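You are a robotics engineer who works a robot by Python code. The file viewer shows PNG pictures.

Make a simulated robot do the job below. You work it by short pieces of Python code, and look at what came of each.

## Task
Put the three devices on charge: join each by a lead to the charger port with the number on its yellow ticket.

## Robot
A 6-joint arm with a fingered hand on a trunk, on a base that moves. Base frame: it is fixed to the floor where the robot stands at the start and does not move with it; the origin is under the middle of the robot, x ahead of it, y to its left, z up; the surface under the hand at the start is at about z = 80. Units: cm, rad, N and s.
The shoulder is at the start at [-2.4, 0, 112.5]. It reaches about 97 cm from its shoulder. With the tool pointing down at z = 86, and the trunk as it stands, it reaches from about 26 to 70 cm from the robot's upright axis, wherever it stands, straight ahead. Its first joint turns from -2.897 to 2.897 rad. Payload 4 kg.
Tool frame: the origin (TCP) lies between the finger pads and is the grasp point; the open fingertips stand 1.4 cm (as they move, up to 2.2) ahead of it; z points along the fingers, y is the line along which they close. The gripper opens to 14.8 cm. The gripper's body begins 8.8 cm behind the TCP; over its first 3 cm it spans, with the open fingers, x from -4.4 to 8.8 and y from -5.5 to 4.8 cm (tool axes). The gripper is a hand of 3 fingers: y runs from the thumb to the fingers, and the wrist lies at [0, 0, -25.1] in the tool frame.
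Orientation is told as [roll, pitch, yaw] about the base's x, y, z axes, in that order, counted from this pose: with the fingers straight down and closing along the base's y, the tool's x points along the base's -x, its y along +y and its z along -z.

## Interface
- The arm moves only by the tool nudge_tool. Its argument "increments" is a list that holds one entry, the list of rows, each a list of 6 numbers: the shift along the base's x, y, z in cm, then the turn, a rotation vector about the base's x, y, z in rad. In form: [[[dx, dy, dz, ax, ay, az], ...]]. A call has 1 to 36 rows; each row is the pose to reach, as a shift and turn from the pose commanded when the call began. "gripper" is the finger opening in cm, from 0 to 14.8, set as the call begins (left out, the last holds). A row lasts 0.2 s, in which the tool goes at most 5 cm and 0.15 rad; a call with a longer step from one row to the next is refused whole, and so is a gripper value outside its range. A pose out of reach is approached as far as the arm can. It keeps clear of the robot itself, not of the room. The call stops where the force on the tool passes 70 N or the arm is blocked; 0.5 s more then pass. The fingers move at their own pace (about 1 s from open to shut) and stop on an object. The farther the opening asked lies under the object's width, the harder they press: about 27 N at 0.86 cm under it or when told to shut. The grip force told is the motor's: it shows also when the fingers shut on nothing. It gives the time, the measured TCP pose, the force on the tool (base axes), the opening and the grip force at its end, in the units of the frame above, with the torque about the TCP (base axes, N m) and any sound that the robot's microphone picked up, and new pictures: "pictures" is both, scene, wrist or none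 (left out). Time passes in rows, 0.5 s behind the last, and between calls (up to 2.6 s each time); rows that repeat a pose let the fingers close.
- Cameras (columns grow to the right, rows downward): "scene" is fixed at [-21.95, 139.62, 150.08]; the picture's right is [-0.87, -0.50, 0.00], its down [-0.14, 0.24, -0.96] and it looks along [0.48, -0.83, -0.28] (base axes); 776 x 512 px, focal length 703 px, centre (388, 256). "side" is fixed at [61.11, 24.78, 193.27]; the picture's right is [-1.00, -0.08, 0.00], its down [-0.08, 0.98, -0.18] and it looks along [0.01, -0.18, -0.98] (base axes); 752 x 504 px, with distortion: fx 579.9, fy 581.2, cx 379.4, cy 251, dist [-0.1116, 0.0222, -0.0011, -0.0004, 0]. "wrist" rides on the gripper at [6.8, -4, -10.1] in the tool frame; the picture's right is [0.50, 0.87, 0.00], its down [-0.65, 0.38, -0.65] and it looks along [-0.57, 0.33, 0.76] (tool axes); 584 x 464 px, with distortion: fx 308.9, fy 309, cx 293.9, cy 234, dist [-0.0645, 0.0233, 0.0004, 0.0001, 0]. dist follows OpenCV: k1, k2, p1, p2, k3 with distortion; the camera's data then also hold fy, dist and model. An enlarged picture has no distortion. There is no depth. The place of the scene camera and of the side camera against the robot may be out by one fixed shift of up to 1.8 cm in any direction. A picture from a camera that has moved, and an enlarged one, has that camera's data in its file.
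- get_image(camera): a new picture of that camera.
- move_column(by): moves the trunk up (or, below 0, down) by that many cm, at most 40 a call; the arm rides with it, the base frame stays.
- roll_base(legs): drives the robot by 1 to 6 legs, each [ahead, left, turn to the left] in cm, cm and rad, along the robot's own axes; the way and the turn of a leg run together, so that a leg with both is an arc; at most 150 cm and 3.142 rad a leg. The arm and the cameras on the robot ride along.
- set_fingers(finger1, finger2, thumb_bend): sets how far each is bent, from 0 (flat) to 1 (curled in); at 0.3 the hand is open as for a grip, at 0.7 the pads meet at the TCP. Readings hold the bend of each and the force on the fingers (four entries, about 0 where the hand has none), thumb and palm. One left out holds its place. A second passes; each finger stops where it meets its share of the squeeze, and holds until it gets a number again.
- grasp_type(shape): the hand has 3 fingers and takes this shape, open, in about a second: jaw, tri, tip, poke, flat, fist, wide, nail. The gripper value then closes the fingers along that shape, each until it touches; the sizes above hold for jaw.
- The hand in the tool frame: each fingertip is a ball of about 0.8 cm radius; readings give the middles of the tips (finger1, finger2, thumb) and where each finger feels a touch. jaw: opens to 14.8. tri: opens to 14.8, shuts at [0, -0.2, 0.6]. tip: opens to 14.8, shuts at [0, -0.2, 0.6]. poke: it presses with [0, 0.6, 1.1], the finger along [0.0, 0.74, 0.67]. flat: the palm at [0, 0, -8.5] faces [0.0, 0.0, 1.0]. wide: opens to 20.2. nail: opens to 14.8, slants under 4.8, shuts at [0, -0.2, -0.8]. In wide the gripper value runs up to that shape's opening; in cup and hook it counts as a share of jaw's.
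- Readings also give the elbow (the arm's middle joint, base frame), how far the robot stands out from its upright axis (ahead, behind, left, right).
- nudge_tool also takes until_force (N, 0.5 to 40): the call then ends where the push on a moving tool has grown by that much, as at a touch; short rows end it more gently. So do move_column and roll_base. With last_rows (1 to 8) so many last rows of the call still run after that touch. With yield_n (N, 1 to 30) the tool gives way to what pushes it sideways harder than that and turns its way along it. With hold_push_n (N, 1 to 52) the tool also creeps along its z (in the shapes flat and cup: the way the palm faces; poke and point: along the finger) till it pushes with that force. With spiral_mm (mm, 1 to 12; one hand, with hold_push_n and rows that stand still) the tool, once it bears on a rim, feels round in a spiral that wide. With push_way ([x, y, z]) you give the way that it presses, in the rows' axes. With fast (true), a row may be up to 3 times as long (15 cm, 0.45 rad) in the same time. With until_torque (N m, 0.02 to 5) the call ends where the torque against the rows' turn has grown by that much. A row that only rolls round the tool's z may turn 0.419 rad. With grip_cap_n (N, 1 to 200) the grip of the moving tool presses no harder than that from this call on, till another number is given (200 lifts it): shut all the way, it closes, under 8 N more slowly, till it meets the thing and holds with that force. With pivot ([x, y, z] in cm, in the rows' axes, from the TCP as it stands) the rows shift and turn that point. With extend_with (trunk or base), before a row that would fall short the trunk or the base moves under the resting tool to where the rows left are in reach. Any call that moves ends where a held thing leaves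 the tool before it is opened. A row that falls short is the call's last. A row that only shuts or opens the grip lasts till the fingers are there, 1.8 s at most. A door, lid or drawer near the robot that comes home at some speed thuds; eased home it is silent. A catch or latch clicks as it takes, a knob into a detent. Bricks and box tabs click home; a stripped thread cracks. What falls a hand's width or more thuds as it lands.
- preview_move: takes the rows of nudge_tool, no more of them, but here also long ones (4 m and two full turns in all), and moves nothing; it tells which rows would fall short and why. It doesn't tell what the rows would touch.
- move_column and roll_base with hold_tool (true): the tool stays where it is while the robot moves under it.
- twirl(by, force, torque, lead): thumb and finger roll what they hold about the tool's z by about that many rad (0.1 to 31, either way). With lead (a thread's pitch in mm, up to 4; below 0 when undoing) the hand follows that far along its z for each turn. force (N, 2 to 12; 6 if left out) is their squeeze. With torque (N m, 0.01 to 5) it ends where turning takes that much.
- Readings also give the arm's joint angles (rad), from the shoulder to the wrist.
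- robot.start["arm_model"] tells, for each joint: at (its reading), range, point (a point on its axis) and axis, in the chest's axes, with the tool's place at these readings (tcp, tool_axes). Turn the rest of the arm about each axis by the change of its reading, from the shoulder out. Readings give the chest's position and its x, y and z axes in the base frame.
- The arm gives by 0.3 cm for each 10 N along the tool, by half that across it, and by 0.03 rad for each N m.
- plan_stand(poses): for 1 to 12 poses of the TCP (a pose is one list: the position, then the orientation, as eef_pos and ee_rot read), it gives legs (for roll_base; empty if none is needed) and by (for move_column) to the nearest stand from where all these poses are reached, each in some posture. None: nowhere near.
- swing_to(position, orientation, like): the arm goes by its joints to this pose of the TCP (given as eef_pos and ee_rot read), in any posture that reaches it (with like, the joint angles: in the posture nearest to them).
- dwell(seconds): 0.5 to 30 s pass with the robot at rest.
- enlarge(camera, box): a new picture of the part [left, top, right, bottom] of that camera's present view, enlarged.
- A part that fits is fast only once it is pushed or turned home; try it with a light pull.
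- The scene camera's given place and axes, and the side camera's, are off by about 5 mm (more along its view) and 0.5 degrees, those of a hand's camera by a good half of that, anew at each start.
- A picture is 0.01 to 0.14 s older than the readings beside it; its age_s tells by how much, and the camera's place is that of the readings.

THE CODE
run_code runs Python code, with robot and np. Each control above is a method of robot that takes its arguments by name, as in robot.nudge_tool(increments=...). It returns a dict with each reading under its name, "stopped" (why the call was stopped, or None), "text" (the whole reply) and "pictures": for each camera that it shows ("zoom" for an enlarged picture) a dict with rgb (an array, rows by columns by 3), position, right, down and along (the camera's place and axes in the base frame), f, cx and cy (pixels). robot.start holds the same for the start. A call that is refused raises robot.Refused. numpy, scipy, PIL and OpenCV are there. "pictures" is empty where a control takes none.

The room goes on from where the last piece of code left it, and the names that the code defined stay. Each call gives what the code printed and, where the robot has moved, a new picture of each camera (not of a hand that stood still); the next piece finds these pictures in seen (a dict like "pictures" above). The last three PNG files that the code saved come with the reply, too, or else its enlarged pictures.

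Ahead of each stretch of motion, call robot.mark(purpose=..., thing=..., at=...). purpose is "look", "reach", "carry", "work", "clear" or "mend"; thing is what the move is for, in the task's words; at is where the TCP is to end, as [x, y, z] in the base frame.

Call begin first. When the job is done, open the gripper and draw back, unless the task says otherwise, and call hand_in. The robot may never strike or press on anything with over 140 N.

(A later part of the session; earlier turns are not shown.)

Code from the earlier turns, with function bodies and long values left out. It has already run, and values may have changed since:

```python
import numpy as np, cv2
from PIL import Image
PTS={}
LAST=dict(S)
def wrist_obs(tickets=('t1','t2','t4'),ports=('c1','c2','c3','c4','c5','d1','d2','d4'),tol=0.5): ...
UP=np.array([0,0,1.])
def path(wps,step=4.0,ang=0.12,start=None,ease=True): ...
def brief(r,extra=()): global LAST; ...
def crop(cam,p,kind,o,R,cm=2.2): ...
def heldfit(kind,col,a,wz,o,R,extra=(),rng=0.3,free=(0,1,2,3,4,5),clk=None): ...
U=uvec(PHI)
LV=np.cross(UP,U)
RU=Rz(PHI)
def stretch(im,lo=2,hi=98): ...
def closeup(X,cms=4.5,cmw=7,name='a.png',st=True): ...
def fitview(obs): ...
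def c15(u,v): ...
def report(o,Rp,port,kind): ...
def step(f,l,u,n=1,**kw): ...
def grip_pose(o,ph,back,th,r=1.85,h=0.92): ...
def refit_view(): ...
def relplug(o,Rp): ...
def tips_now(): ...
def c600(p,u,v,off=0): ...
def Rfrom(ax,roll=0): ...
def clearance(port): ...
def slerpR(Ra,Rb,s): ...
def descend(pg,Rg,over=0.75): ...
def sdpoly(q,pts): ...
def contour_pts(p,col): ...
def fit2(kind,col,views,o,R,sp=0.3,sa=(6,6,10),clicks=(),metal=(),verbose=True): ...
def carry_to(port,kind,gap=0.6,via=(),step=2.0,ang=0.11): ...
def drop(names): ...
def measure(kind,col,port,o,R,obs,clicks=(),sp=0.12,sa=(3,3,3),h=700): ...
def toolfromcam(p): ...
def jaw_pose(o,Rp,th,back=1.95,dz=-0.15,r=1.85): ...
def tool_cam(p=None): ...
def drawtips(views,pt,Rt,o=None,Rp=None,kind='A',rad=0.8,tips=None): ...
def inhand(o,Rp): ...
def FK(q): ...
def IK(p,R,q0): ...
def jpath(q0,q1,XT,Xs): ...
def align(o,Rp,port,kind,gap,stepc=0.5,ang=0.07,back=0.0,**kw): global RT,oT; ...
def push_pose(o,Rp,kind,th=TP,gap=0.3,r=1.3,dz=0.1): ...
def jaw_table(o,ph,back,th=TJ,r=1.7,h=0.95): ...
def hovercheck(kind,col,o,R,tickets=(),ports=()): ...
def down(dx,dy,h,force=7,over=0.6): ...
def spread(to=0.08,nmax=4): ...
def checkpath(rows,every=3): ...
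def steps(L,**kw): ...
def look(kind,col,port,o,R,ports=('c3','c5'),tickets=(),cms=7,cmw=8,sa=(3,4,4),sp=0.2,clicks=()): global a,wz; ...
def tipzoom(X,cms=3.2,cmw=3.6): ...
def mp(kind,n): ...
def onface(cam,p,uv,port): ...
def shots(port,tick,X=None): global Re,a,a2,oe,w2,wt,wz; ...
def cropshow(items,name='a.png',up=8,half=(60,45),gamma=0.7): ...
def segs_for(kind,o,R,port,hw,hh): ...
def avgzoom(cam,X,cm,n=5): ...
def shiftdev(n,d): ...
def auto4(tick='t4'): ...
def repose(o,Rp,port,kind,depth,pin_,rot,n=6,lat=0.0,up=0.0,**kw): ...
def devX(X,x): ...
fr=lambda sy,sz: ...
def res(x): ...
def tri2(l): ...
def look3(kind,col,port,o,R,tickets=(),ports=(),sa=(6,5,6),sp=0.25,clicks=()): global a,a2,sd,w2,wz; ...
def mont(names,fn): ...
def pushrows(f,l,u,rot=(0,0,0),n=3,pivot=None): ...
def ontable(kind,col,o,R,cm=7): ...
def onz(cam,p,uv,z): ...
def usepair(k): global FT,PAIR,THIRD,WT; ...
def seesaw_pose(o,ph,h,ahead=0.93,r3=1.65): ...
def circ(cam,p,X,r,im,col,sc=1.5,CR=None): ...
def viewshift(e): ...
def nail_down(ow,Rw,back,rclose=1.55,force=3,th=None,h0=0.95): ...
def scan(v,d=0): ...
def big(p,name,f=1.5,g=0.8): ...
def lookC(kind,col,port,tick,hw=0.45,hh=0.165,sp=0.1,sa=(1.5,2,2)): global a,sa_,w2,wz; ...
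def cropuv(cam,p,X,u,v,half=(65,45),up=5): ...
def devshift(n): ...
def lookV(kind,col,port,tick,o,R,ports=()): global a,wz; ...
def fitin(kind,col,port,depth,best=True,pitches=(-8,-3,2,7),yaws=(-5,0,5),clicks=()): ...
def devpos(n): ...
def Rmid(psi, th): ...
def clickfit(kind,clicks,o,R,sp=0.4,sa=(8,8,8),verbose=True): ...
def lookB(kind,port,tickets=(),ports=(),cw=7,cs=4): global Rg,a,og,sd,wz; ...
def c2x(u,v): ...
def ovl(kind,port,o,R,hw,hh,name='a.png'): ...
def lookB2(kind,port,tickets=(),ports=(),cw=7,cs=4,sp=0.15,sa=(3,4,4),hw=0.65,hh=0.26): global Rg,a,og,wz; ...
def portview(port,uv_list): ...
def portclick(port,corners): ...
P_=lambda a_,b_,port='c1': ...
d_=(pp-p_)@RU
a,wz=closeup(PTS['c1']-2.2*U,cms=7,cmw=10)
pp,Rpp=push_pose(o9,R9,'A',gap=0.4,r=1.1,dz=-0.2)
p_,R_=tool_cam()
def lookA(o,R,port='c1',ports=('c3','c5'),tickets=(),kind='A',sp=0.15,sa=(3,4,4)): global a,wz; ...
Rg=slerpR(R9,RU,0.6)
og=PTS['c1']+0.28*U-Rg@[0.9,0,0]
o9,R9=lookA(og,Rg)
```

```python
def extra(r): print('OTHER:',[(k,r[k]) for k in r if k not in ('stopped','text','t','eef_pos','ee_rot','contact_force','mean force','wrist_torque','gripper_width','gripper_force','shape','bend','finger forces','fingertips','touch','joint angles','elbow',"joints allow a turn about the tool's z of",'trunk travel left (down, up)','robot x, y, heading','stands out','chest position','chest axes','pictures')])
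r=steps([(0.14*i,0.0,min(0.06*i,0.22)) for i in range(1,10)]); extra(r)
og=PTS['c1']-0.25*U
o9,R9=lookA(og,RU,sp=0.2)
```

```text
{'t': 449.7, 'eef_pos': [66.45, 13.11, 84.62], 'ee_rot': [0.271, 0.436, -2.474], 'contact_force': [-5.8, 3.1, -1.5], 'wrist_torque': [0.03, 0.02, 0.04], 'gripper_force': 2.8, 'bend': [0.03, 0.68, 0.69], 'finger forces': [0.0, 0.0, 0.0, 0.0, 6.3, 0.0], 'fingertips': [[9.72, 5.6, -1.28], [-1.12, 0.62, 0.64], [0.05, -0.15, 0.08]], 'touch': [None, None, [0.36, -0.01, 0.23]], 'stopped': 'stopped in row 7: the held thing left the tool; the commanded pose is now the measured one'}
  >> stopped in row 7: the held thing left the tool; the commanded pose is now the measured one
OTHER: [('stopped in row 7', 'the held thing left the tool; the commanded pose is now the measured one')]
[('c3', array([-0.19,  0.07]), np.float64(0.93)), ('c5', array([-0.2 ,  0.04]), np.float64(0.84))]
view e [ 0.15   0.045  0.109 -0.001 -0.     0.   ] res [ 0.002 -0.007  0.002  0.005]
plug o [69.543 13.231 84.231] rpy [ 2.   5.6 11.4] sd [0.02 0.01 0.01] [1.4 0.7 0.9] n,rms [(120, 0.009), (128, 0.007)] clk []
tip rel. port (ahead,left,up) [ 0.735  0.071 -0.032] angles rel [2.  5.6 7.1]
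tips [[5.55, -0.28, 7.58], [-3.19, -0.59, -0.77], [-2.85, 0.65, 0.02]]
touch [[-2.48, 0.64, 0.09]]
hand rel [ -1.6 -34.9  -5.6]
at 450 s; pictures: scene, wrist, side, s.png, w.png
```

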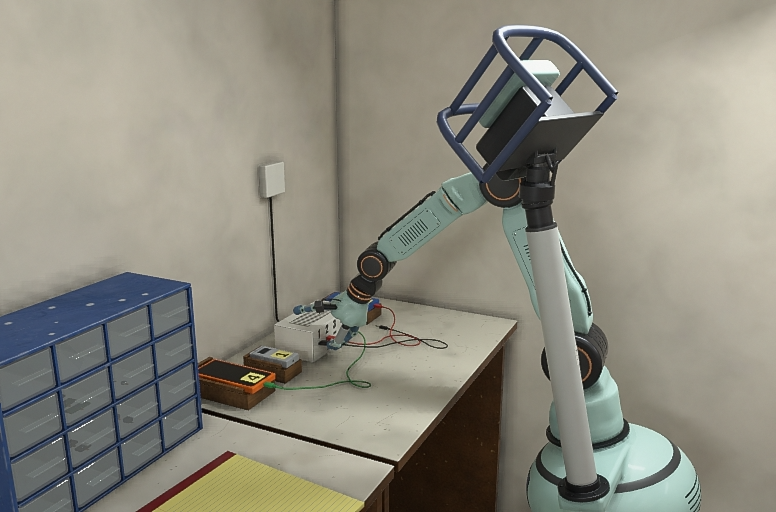

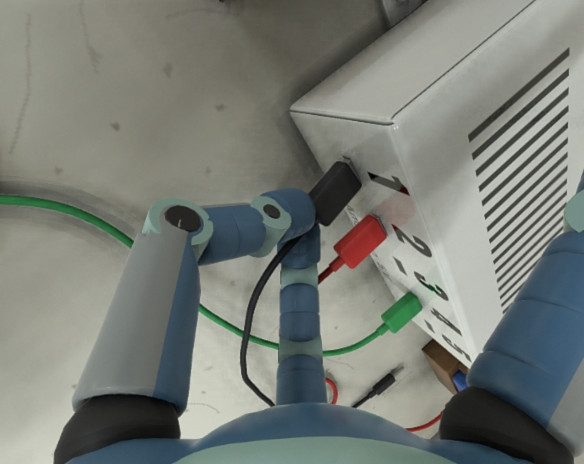

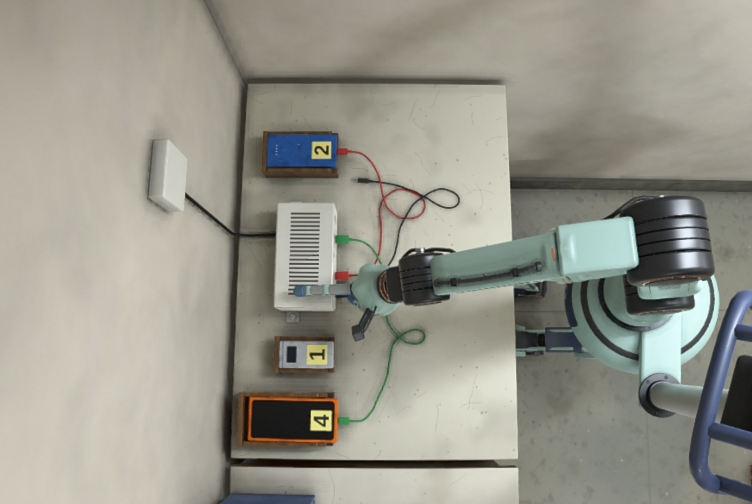

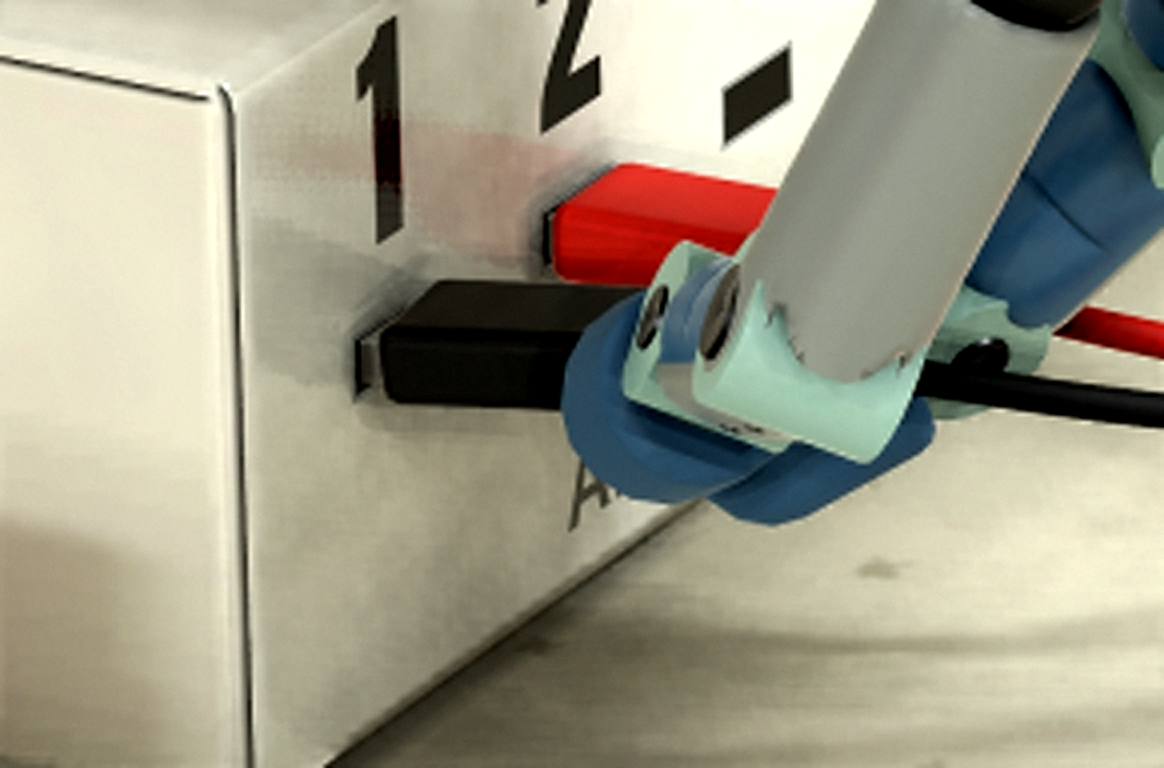

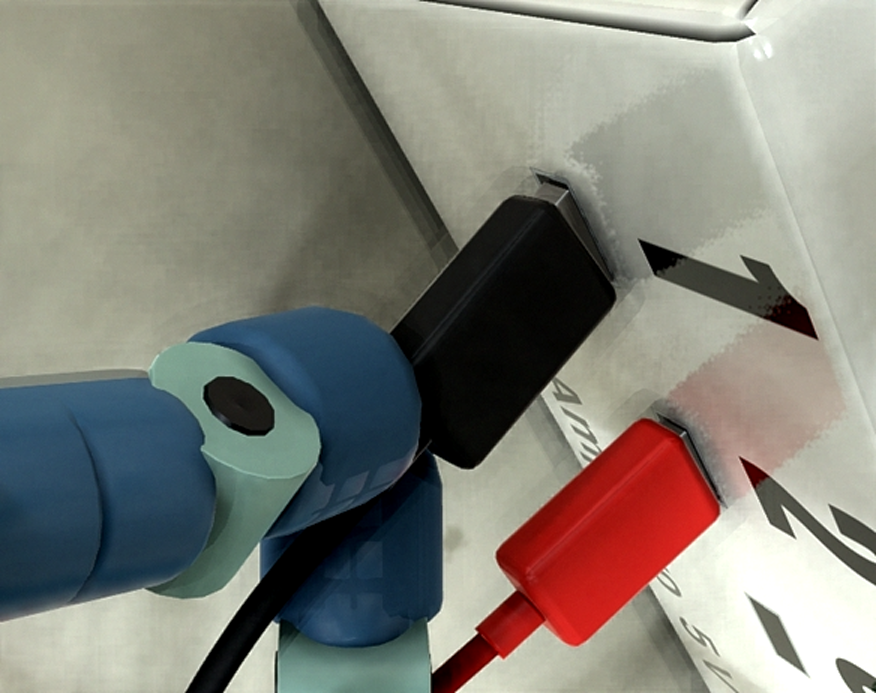

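```python
r=steps([(0.04,0.15,-0.1),(0.12,0.3,-0.2),(0.25,0.4,-0.26)]); extra(r)
Rg=slerpR(R9,RU,0.6); og=PTS['c1']+0.74*U-Rg@[0.9,0,0]
o9,R9=lookA(og,Rg)
```

```text
{'t': 450.9, 'eef_pos': [66.74, 13.32, 84.34], 'ee_rot': [0.273, 0.435, -2.477], 'contact_force': [-5.2, -1.8, 0.3], 'wrist_torque': [-0.04, 0.07, -0.02], 'gripper_force': 3.3, 'bend': [0.03, 0.67, 0.68], 'finger forces': [0.0, 6.6, 0.0, 0.0, 0.7, 0.0], 'fingertips': [[9.72, 5.6, -1.28], [-1.16, 0.69, 0.64], [-0.01, -1.3, 0.61]], 'touch': [None, [-0.61, 0.76, 0.78], [0.19, -0.65, 0.77]]}
  >> heard: snap
OTHER: [('heard', 'snap')]
[('c3', array([-0.11,  0.09]), np.float64(0.94)), ('c5', array([-0.13,  0.07]), np.float64(0.78))]
view e [ 0.112  0.062  0.048 -0.001 -0.     0.001] res [-0.002 -0.005  0.003  0.003]
plug o [69.588 13.314 84.086] rpy [ 2.  -6.9  2.1] sd [0.02 0.01 0.01] [1.5 0.9 0.8] n,rms [(129, 0.007), (111, 0.007)] clk []
tip rel. port (ahead,left,up) [0.791 0.006 0.019] angles rel [ 2.  -6.9 -2.2]
tips [[7.26, 0.8, 6.06], [-2.95, -1.02, -0.15], [-3.06, 1.28, -0.2]]
touch [[-2.43, -0.78, -0.1], [-2.52, 0.84, -0.14]]
hand rel [ -1.9 -22.1   3.2]
at 451 s; pictures: scene, wrist, side, s.png, w.png
```

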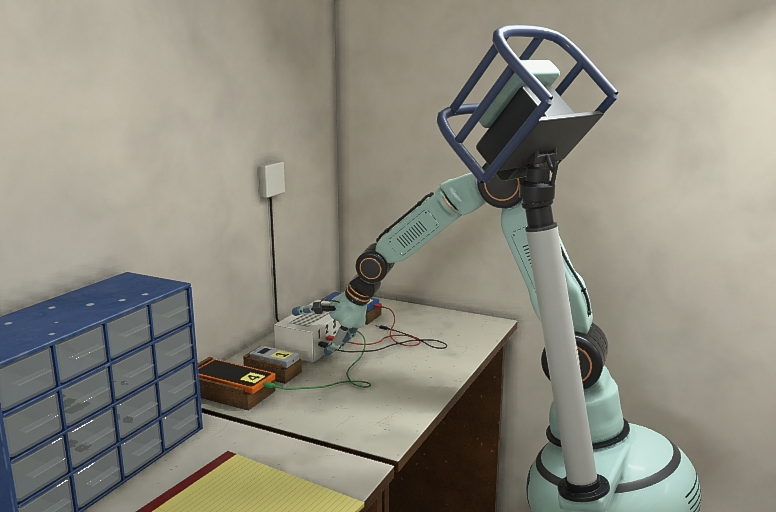

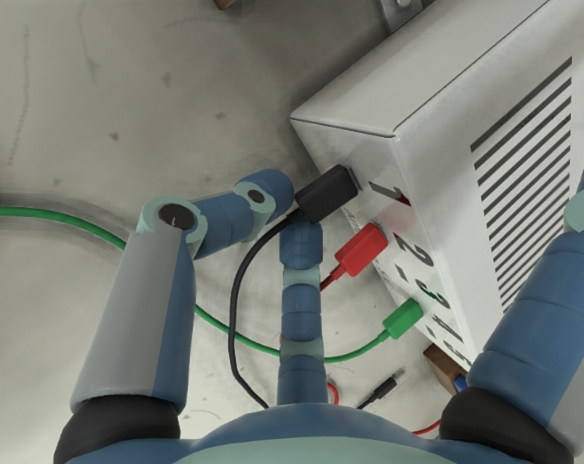

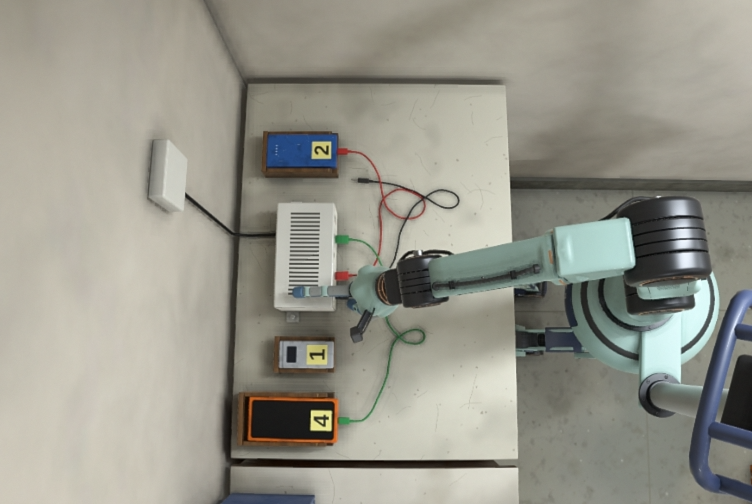

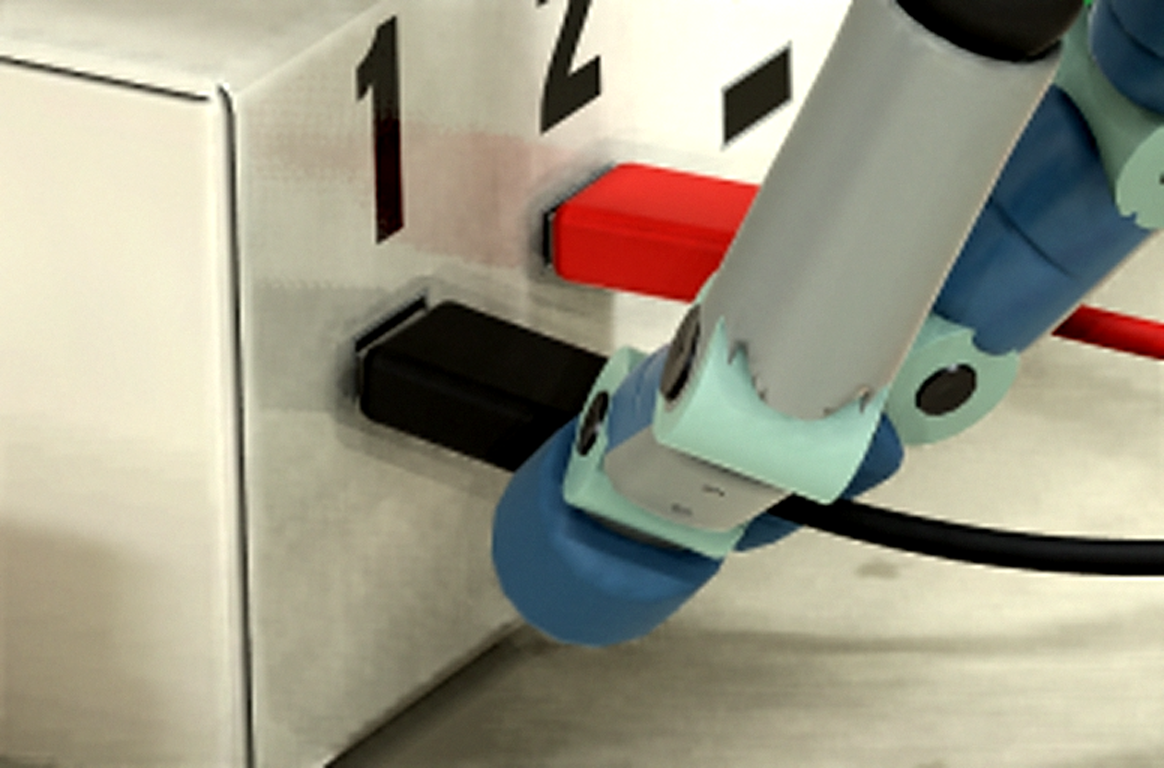

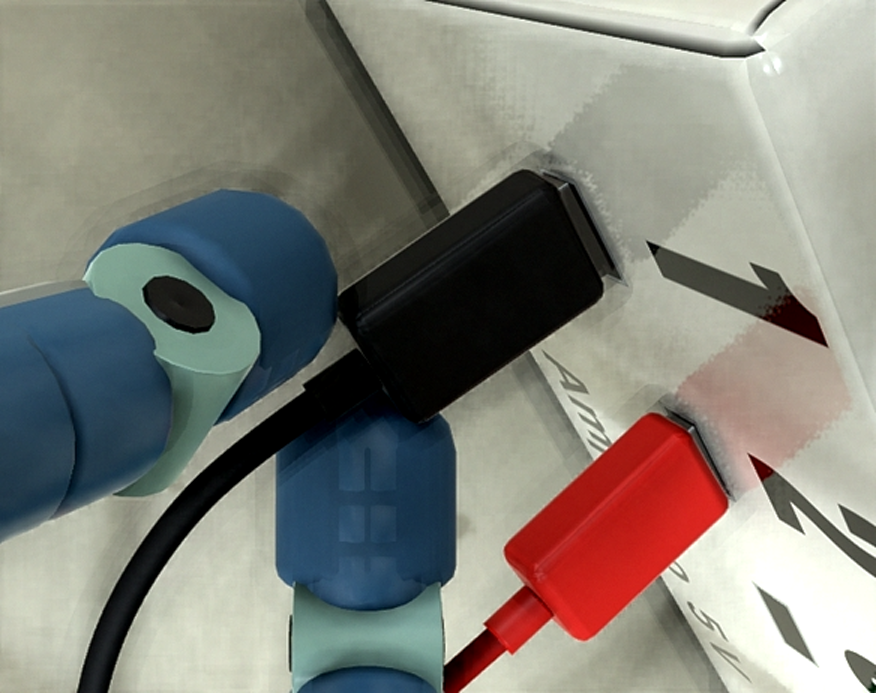

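```python
r=steps([(0.08,-0.06,0.13),(0.17,-0.12,0.26),(0.27,-0.16,0.36),(0.35,-0.17,0.38)]); extra(r)
og=PTS['c1']-0.1*U
o9,R9=lookA(og,RU)
```

```text
{'t': 452.2, 'eef_pos': [66.83, 13.2, 84.68], 'ee_rot': [0.268, 0.432, -2.477], 'contact_force': [-11.5, -1.2, -0.4], 'wrist_torque': [0.0, 0.15, 0.03], 'gripper_force': 5.5, 'bend': [0.03, 0.68, 0.68], 'finger forces': [0.1, 4.2, 0.1, 0.0, 7.2, 0.1], 'fingertips': [[9.72, 5.6, -1.28], [-1.08, 0.37, 0.7], [-0.03, -1.31, 0.65]], 'touch': [None, [-0.67, 0.33, 0.89], [0.23, -0.87, 0.92]]}
OTHER: []
[('c3', array([-0.02, -0.02]), np.float64(0.99)), ('c5', array([-0.01, -0.04]), np.float64(0.78))]
view e [-0.006  0.002  0.03  -0.    -0.    -0.001] res [ 0.005 -0.005 -0.005  0.005]
plug o [69.644 13.371 84.175] rpy [ 1.7 -1.8  0.2] sd [0.02 0.01 0.01] [1.5 0.9 0.9] n,rms [(122, 0.009), (110, 0.008)] clk []
tip rel. port (ahead,left,up) [0.856 0.028 0.028] angles rel [ 1.7 -1.8 -4.1]
tips [[6.69, 0.82, 6.94], [-2.97, -1.0, -0.23], [-3.09, 0.98, -0.2]]
touch [[-2.61, -0.73, -0.25], [-2.55, 0.77, -0.24]]
hand rel [ -1.7 -26.9   5.2]
at 452 s; pictures: scene, wrist, side, s.png, w.png
```

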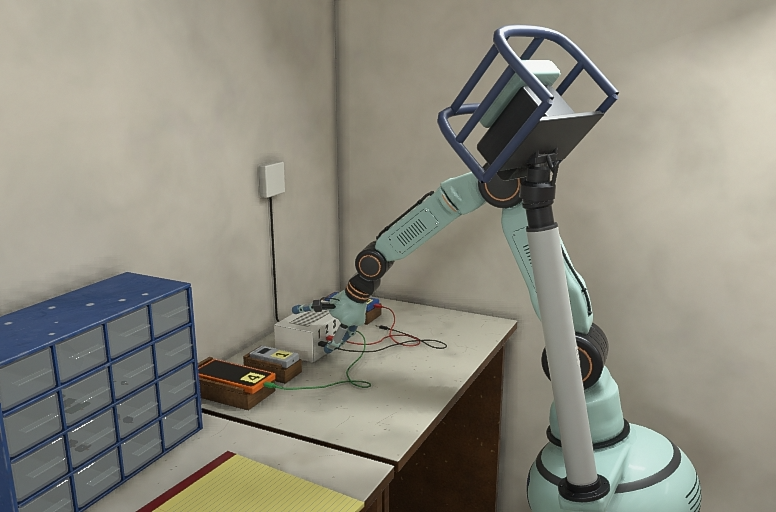

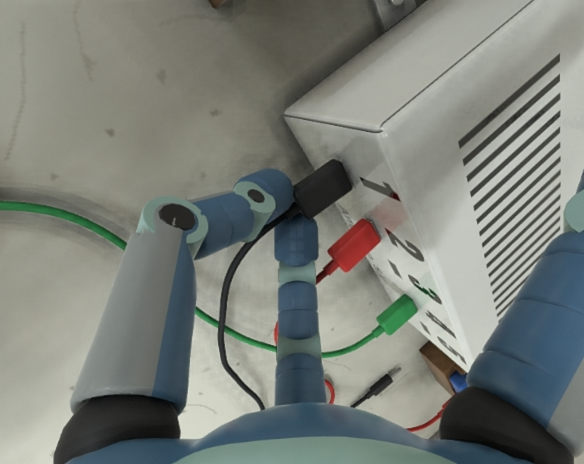

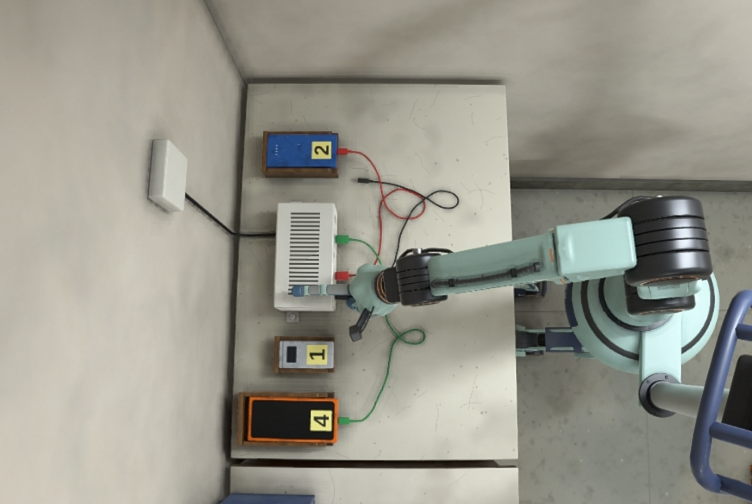

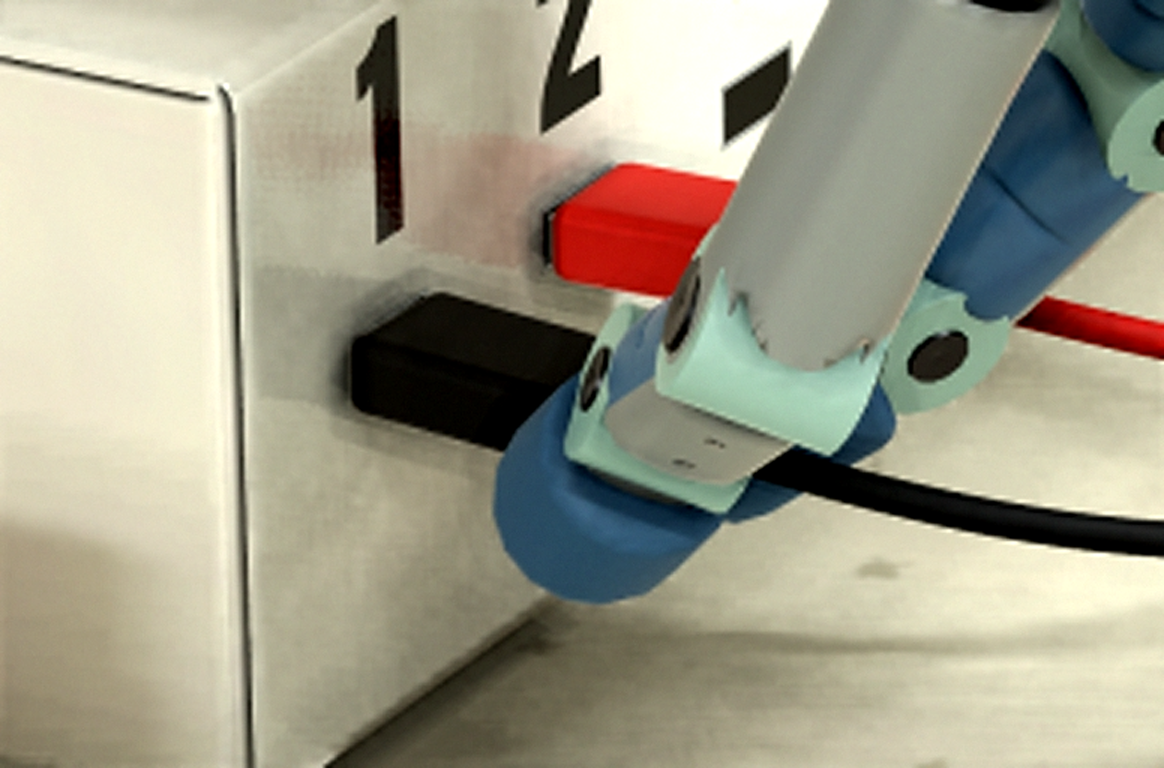

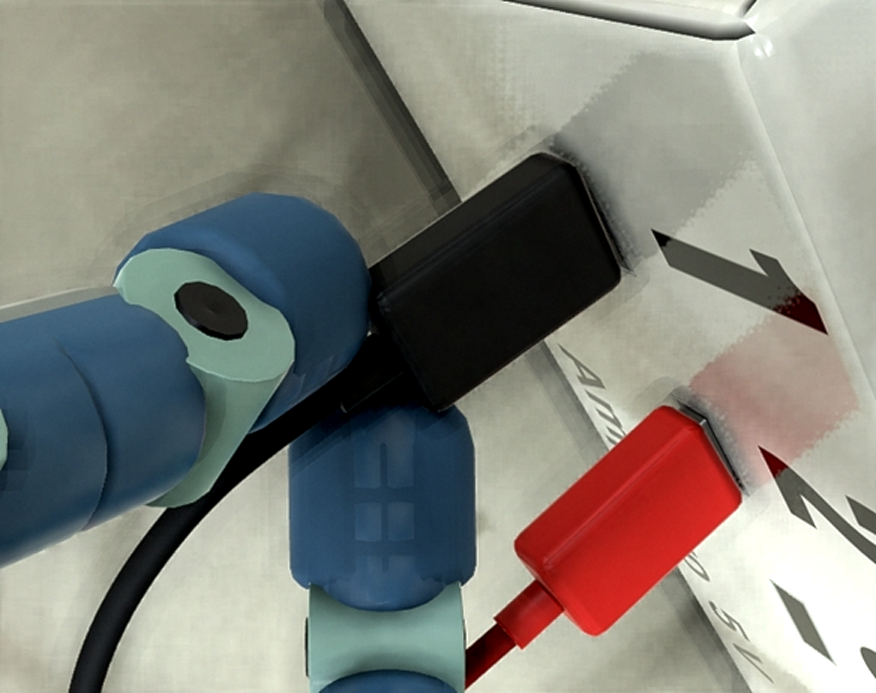

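```python
r=steps([(0.0,-0.12,0.03),(-0.1,-0.2,0.04),(-0.35,-0.2,0.04)]); extra(r)
robot.mark(purpose="clear",thing="black lead's large plug",at=[float(x) for x in np.array(LAST['eef_pos'])])
r=brief(robot.set_fingers(finger2=0.62,thumb_bend=0.55)); extra(r)
o9,R9=lookA(PTS['c1']-0.07*U,RU)
orr,Rrr=fit2('A','red',[('wrist',wz),('scene',a)],PTS['c2']-0.1*U,RU,sp=0.1,sa=(3,3,3)); report(orr,Rrr,'c2','A')
```

```text
{'t': 453.2, 'eef_pos': [66.73, 13.25, 84.64], 'ee_rot': [0.267, 0.429, -2.47], 'contact_force': [-7.6, -0.2, -0.7], 'wrist_torque': [0.02, 0.04, 0.09], 'gripper_force': 4.5, 'bend': [0.03, 0.67, 0.7], 'finger forces': [0.1, 0.0, 0.1, 0.0, 9.0, 0.1], 'fingertips': [[9.72, 5.6, -1.28], [-1.3, 0.13, 0.63], [-0.02, -1.04, 0.64]], 'touch': [None, None, [0.36, -0.6, 0.87]], 'stopped': 'stopped in row 3: the held thing left the tool; the commanded pose is now the measured one'}
  >> stopped in row 3: the held thing left the tool; the commanded pose is now the measured one
OTHER: [('stopped in row 3', 'the held thing left the tool; the commanded pose is now the measured one')]
{'t': 454.2, 'eef_pos': [67.05, 13.4, 84.61], 'ee_rot': [0.268, 0.433, -2.473], 'contact_force': [-0.6, 0.1, 0.3], 'mean force': [-1.5, 0.21, -0.15], 'wrist_torque': [-0.01, 0.01, 0.02], 'gripper_force': 0.0, 'bend': [0.03, 0.62, 0.54], 'finger forces': [0.1, 0.0, 0.1, 0.0, 0.0, 0.0], 'fingertips': [[9.72, 5.6, -1.28], [-1.94, 1.21, 0.59], [-0.03, -3.55, 0.6]]}
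OTHER: []
[('c3', array([-0.23,  0.1 ]), np.float64(0.91)), ('c5', array([-0.22,  0.1 ]), np.float64(0.83))]
view e [ 0.224 -0.007  0.074  0.    -0.     0.   ] res [ 0.01  -0.001 -0.005 -0.001]
plug o [69.691 13.327 84.171] rpy [ 1.7 -1.5  5. ] sd [0.01 0.01 0.01] [1.4 0.6 0.7] n,rms [(147, 0.009), (153, 0.007)] clk []
tip rel. port (ahead,left,up) [0.901 0.057 0.019] angles rel [ 1.7 -1.5  0.7]
tips [[6.83, 0.47, 6.84], [-3.22, -1.74, -0.42], [-3.85, 3.32, -0.9]]
hand rel [ -1.7 -27.4   0.7]
plug o [69.892  9.662 84.173] rpy [1.  0.9 8.8] sd [0.01 0.02 0.01] [1.3 0.9 1. ] n,rms [(118, 0.007), (101, 0.009)] clk []
tip rel. port (ahead,left,up) [ 0.824  0.043 -0.014] angles rel [1.  0.9 4.5]
at 454 s; pictures: scene, wrist, side, s.png, w.png
```

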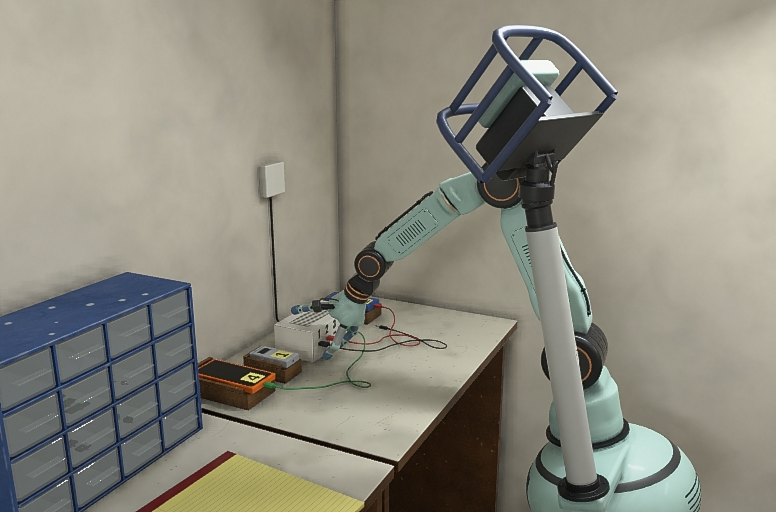

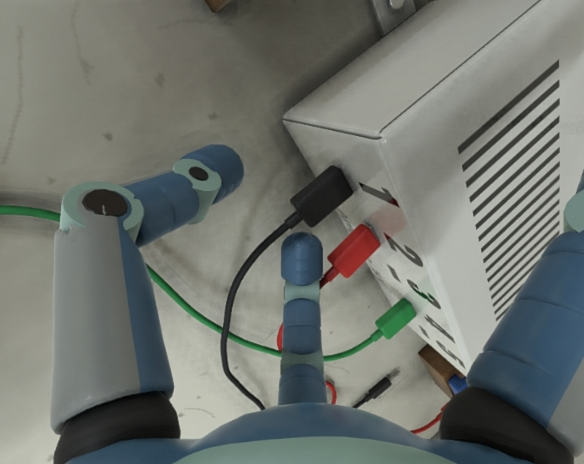

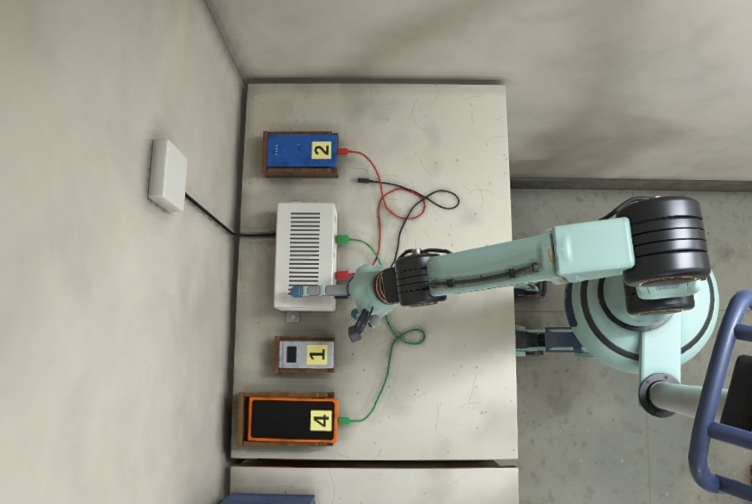

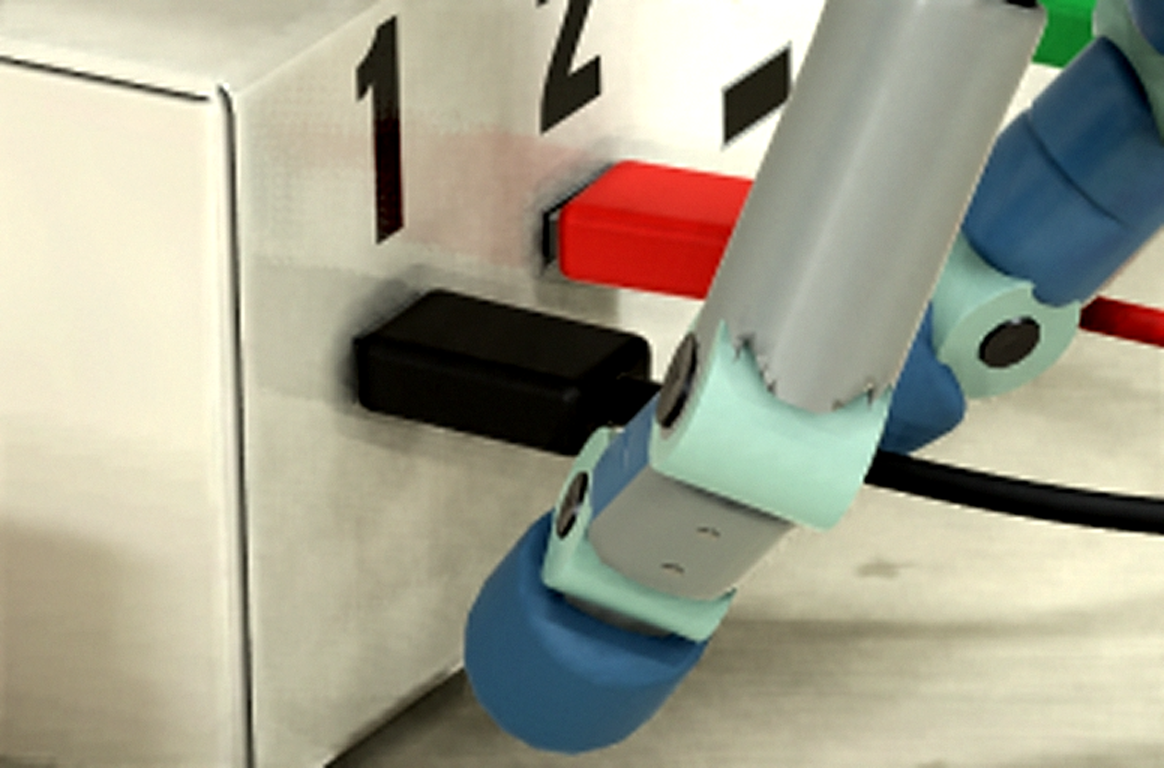

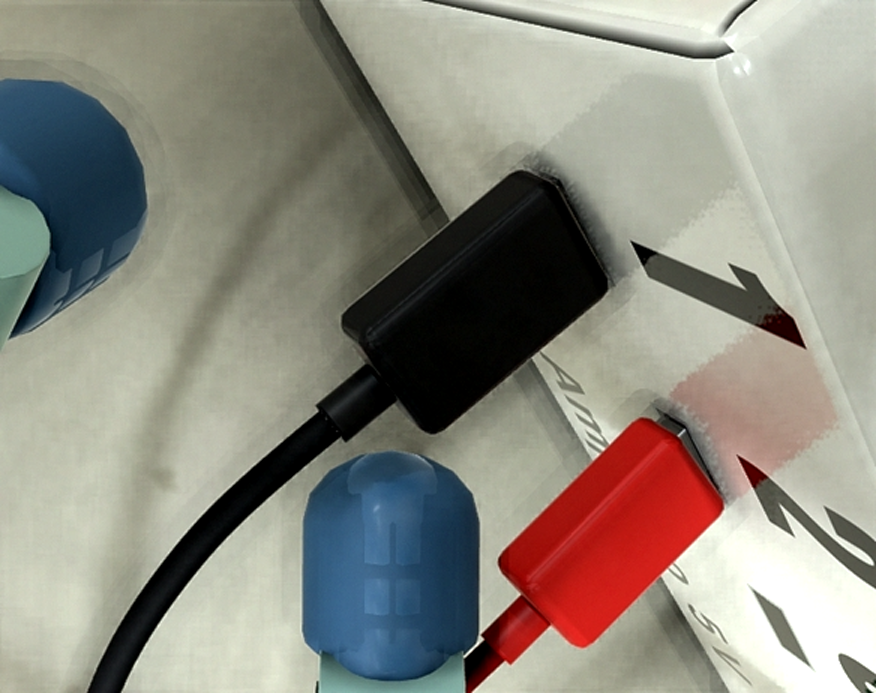

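```python
out=[]
for port,col in (('c2','red'),('c4','green')):
    s_=avgzoom('side',PTS[port]-1.3*U,6,n=3); c_=avgzoom('scene',PTS[port]-1.3*U,5,n=3); w_=avgzoom('wrist',PTS[port]-1.3*U,6,n=1)
    o_,R_2=fit2('A',col,[('side',s_),('scene',c_),('wrist',w_)],PTS[port]-0.1*U,RU,sp=0.1,sa=(3,3,4)); report(o_,R_2,port,'A')
    out.append(np.hstack([stretch(s_['rgb'])[:460],stretch(w_['rgb'])[:460]]))
    if col=='red': orr,Rrr=o_,R_2
    else: ogr,Rgr=o_,R_2
Image.fromarray(np.vstack(out)).save('a.png')
```

```text
plug o [69.906  9.653 84.169] rpy [ 1.2 -0.4 10.4] sd [0.01 0.   0.01] [1.2 0.5 0.3] n,rms [(221, 0.007), (103, 0.012), (206, 0.007)] clk []
tip rel. port (ahead,left,up) [0.835 0.058 0.003] angles rel [ 1.2 -0.4  6.1]
plug o [70.52   2.521 84.185] rpy [-1.  -0.8  3.5] sd [0.01 0.   0.01] [1.2 0.4 0.4] n,rms [(218, 0.007), (11, 0.02), (205, 0.008)] clk []
tip rel. port (ahead,left,up) [0.915 0.005 0.023] angles rel [-1.  -0.8 -0.8]
at 454 s; pictures: a.png
```

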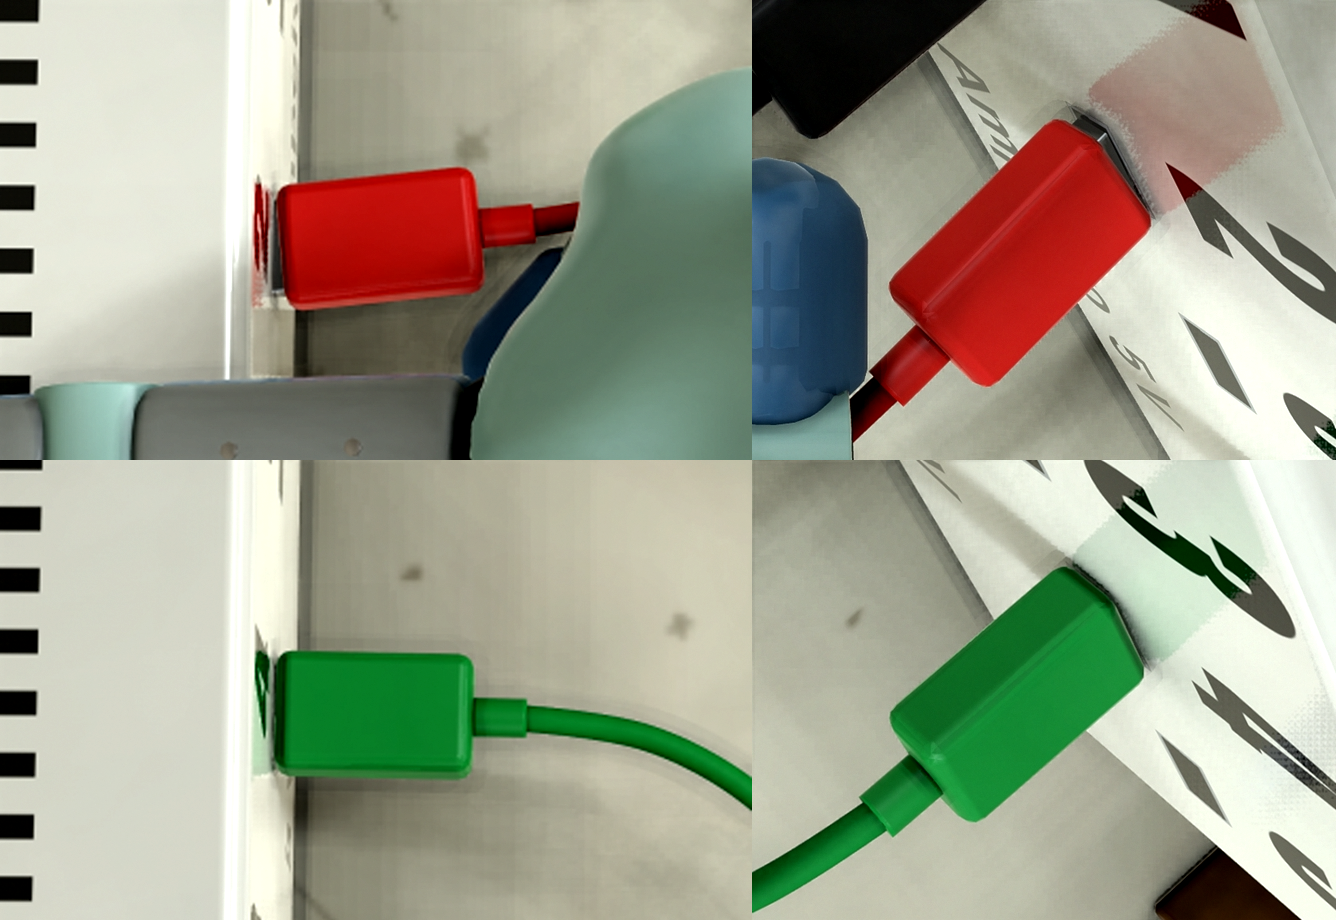

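```python
pp,Rpp=push_pose(orr,Rrr,'A',gap=0.3,r=1.4,dz=0.05); pp=pp-0.08*LV
p_,R_=tool_cam(); print((pp-p_)@RU)
robot.mark(purpose="reach",thing="rear of the red lead's large plug",at=[float(x) for x in pp])
rows=path([(p_-0.3*U+1.5*UP+0.05*LV,R_),(pp+1.9*UP,Rpp)],step=1.2,ang=0.06,start=(p_,R_)); print(len(rows))
r=brief(robot.nudge_tool(increments=[rows])); extra(r)
r=brief(robot.set_fingers(finger2=0.666,thumb_bend=0.666)); extra(r)
robot.get_image(camera='wrist')
a,wz=closeup(PTS['c2']-2.2*U,cms=7,cmw=11)
wrist_obs((),('c3','c5')); refit_view()
orr,Rrr=fit2('A','red',[('wrist',wz),('scene',a)],orr,Rrr,sp=0.08,sa=(2,2,4)); report(orr,Rrr,'c2','A'); inhand(orr,Rrr)
```

```text
[-0.808 -4.288  0.42 ]
8
{'t': 456.3, 'eef_pos': [66.64, 8.92, 86.88], 'ee_rot': [0.28, 0.44, -2.476], 'contact_force': [-0.1, 0.1, 0.1], 'wrist_torque': [0.0, -0.02, -0.01], 'gripper_force': 0.0, 'bend': [0.03, 0.62, 0.55], 'finger forces': [0.0, 0.1, 0.0, 0.1, 0.0, 0.1], 'fingertips': [[9.72, 5.6, -1.28], [-1.94, 1.21, 0.59], [0.03, -3.49, 0.62]]}
OTHER: []
{'t': 457.2, 'eef_pos': [66.65, 8.9, 86.89], 'ee_rot': [0.282, 0.451, -2.478], 'contact_force': [0.8, -0.5, -0.1], 'mean force': [0.23, -0.12, 0.03], 'wrist_torque': [0.01, 0.01, 0.0], 'gripper_force': 0.0, 'bend': [0.03, 0.66, 0.66], 'finger forces': [0.0, 0.1, 0.0, 0.1, 0.0, 0.0], 'fingertips': [[9.72, 5.6, -1.28], [-1.35, 0.76, 0.61], [-0.08, -1.61, 0.63]]}
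OTHER: []
[('c3', array([-0.08,  0.09]), np.float64(1.05)), ('c5', array([-0.08,  0.1 ]), np.float64(0.97))]
view e [ 0.125  0.021 -0.011  0.    -0.     0.   ] res [ 0.003  0.001 -0.001 -0.003]
plug o [69.915  9.639 84.159] rpy [ 1.2  0.1 10.1] sd [0.01 0.01 0.01] [1.3 0.6 0.6] n,rms [(99, 0.007), (131, 0.006)] clk []
tip rel. port (ahead,left,up) [ 0.844  0.039 -0.015] angles rel [1.2 0.1 5.8]
tips [[5.73, -0.92, 9.67], [-3.77, -1.45, 2.0], [-3.56, 1.23, 1.89]]
hand rel [ -1.2 -30.4  -5.2]
at 457 s; pictures: scene, wrist, side, s.png, w.png
```

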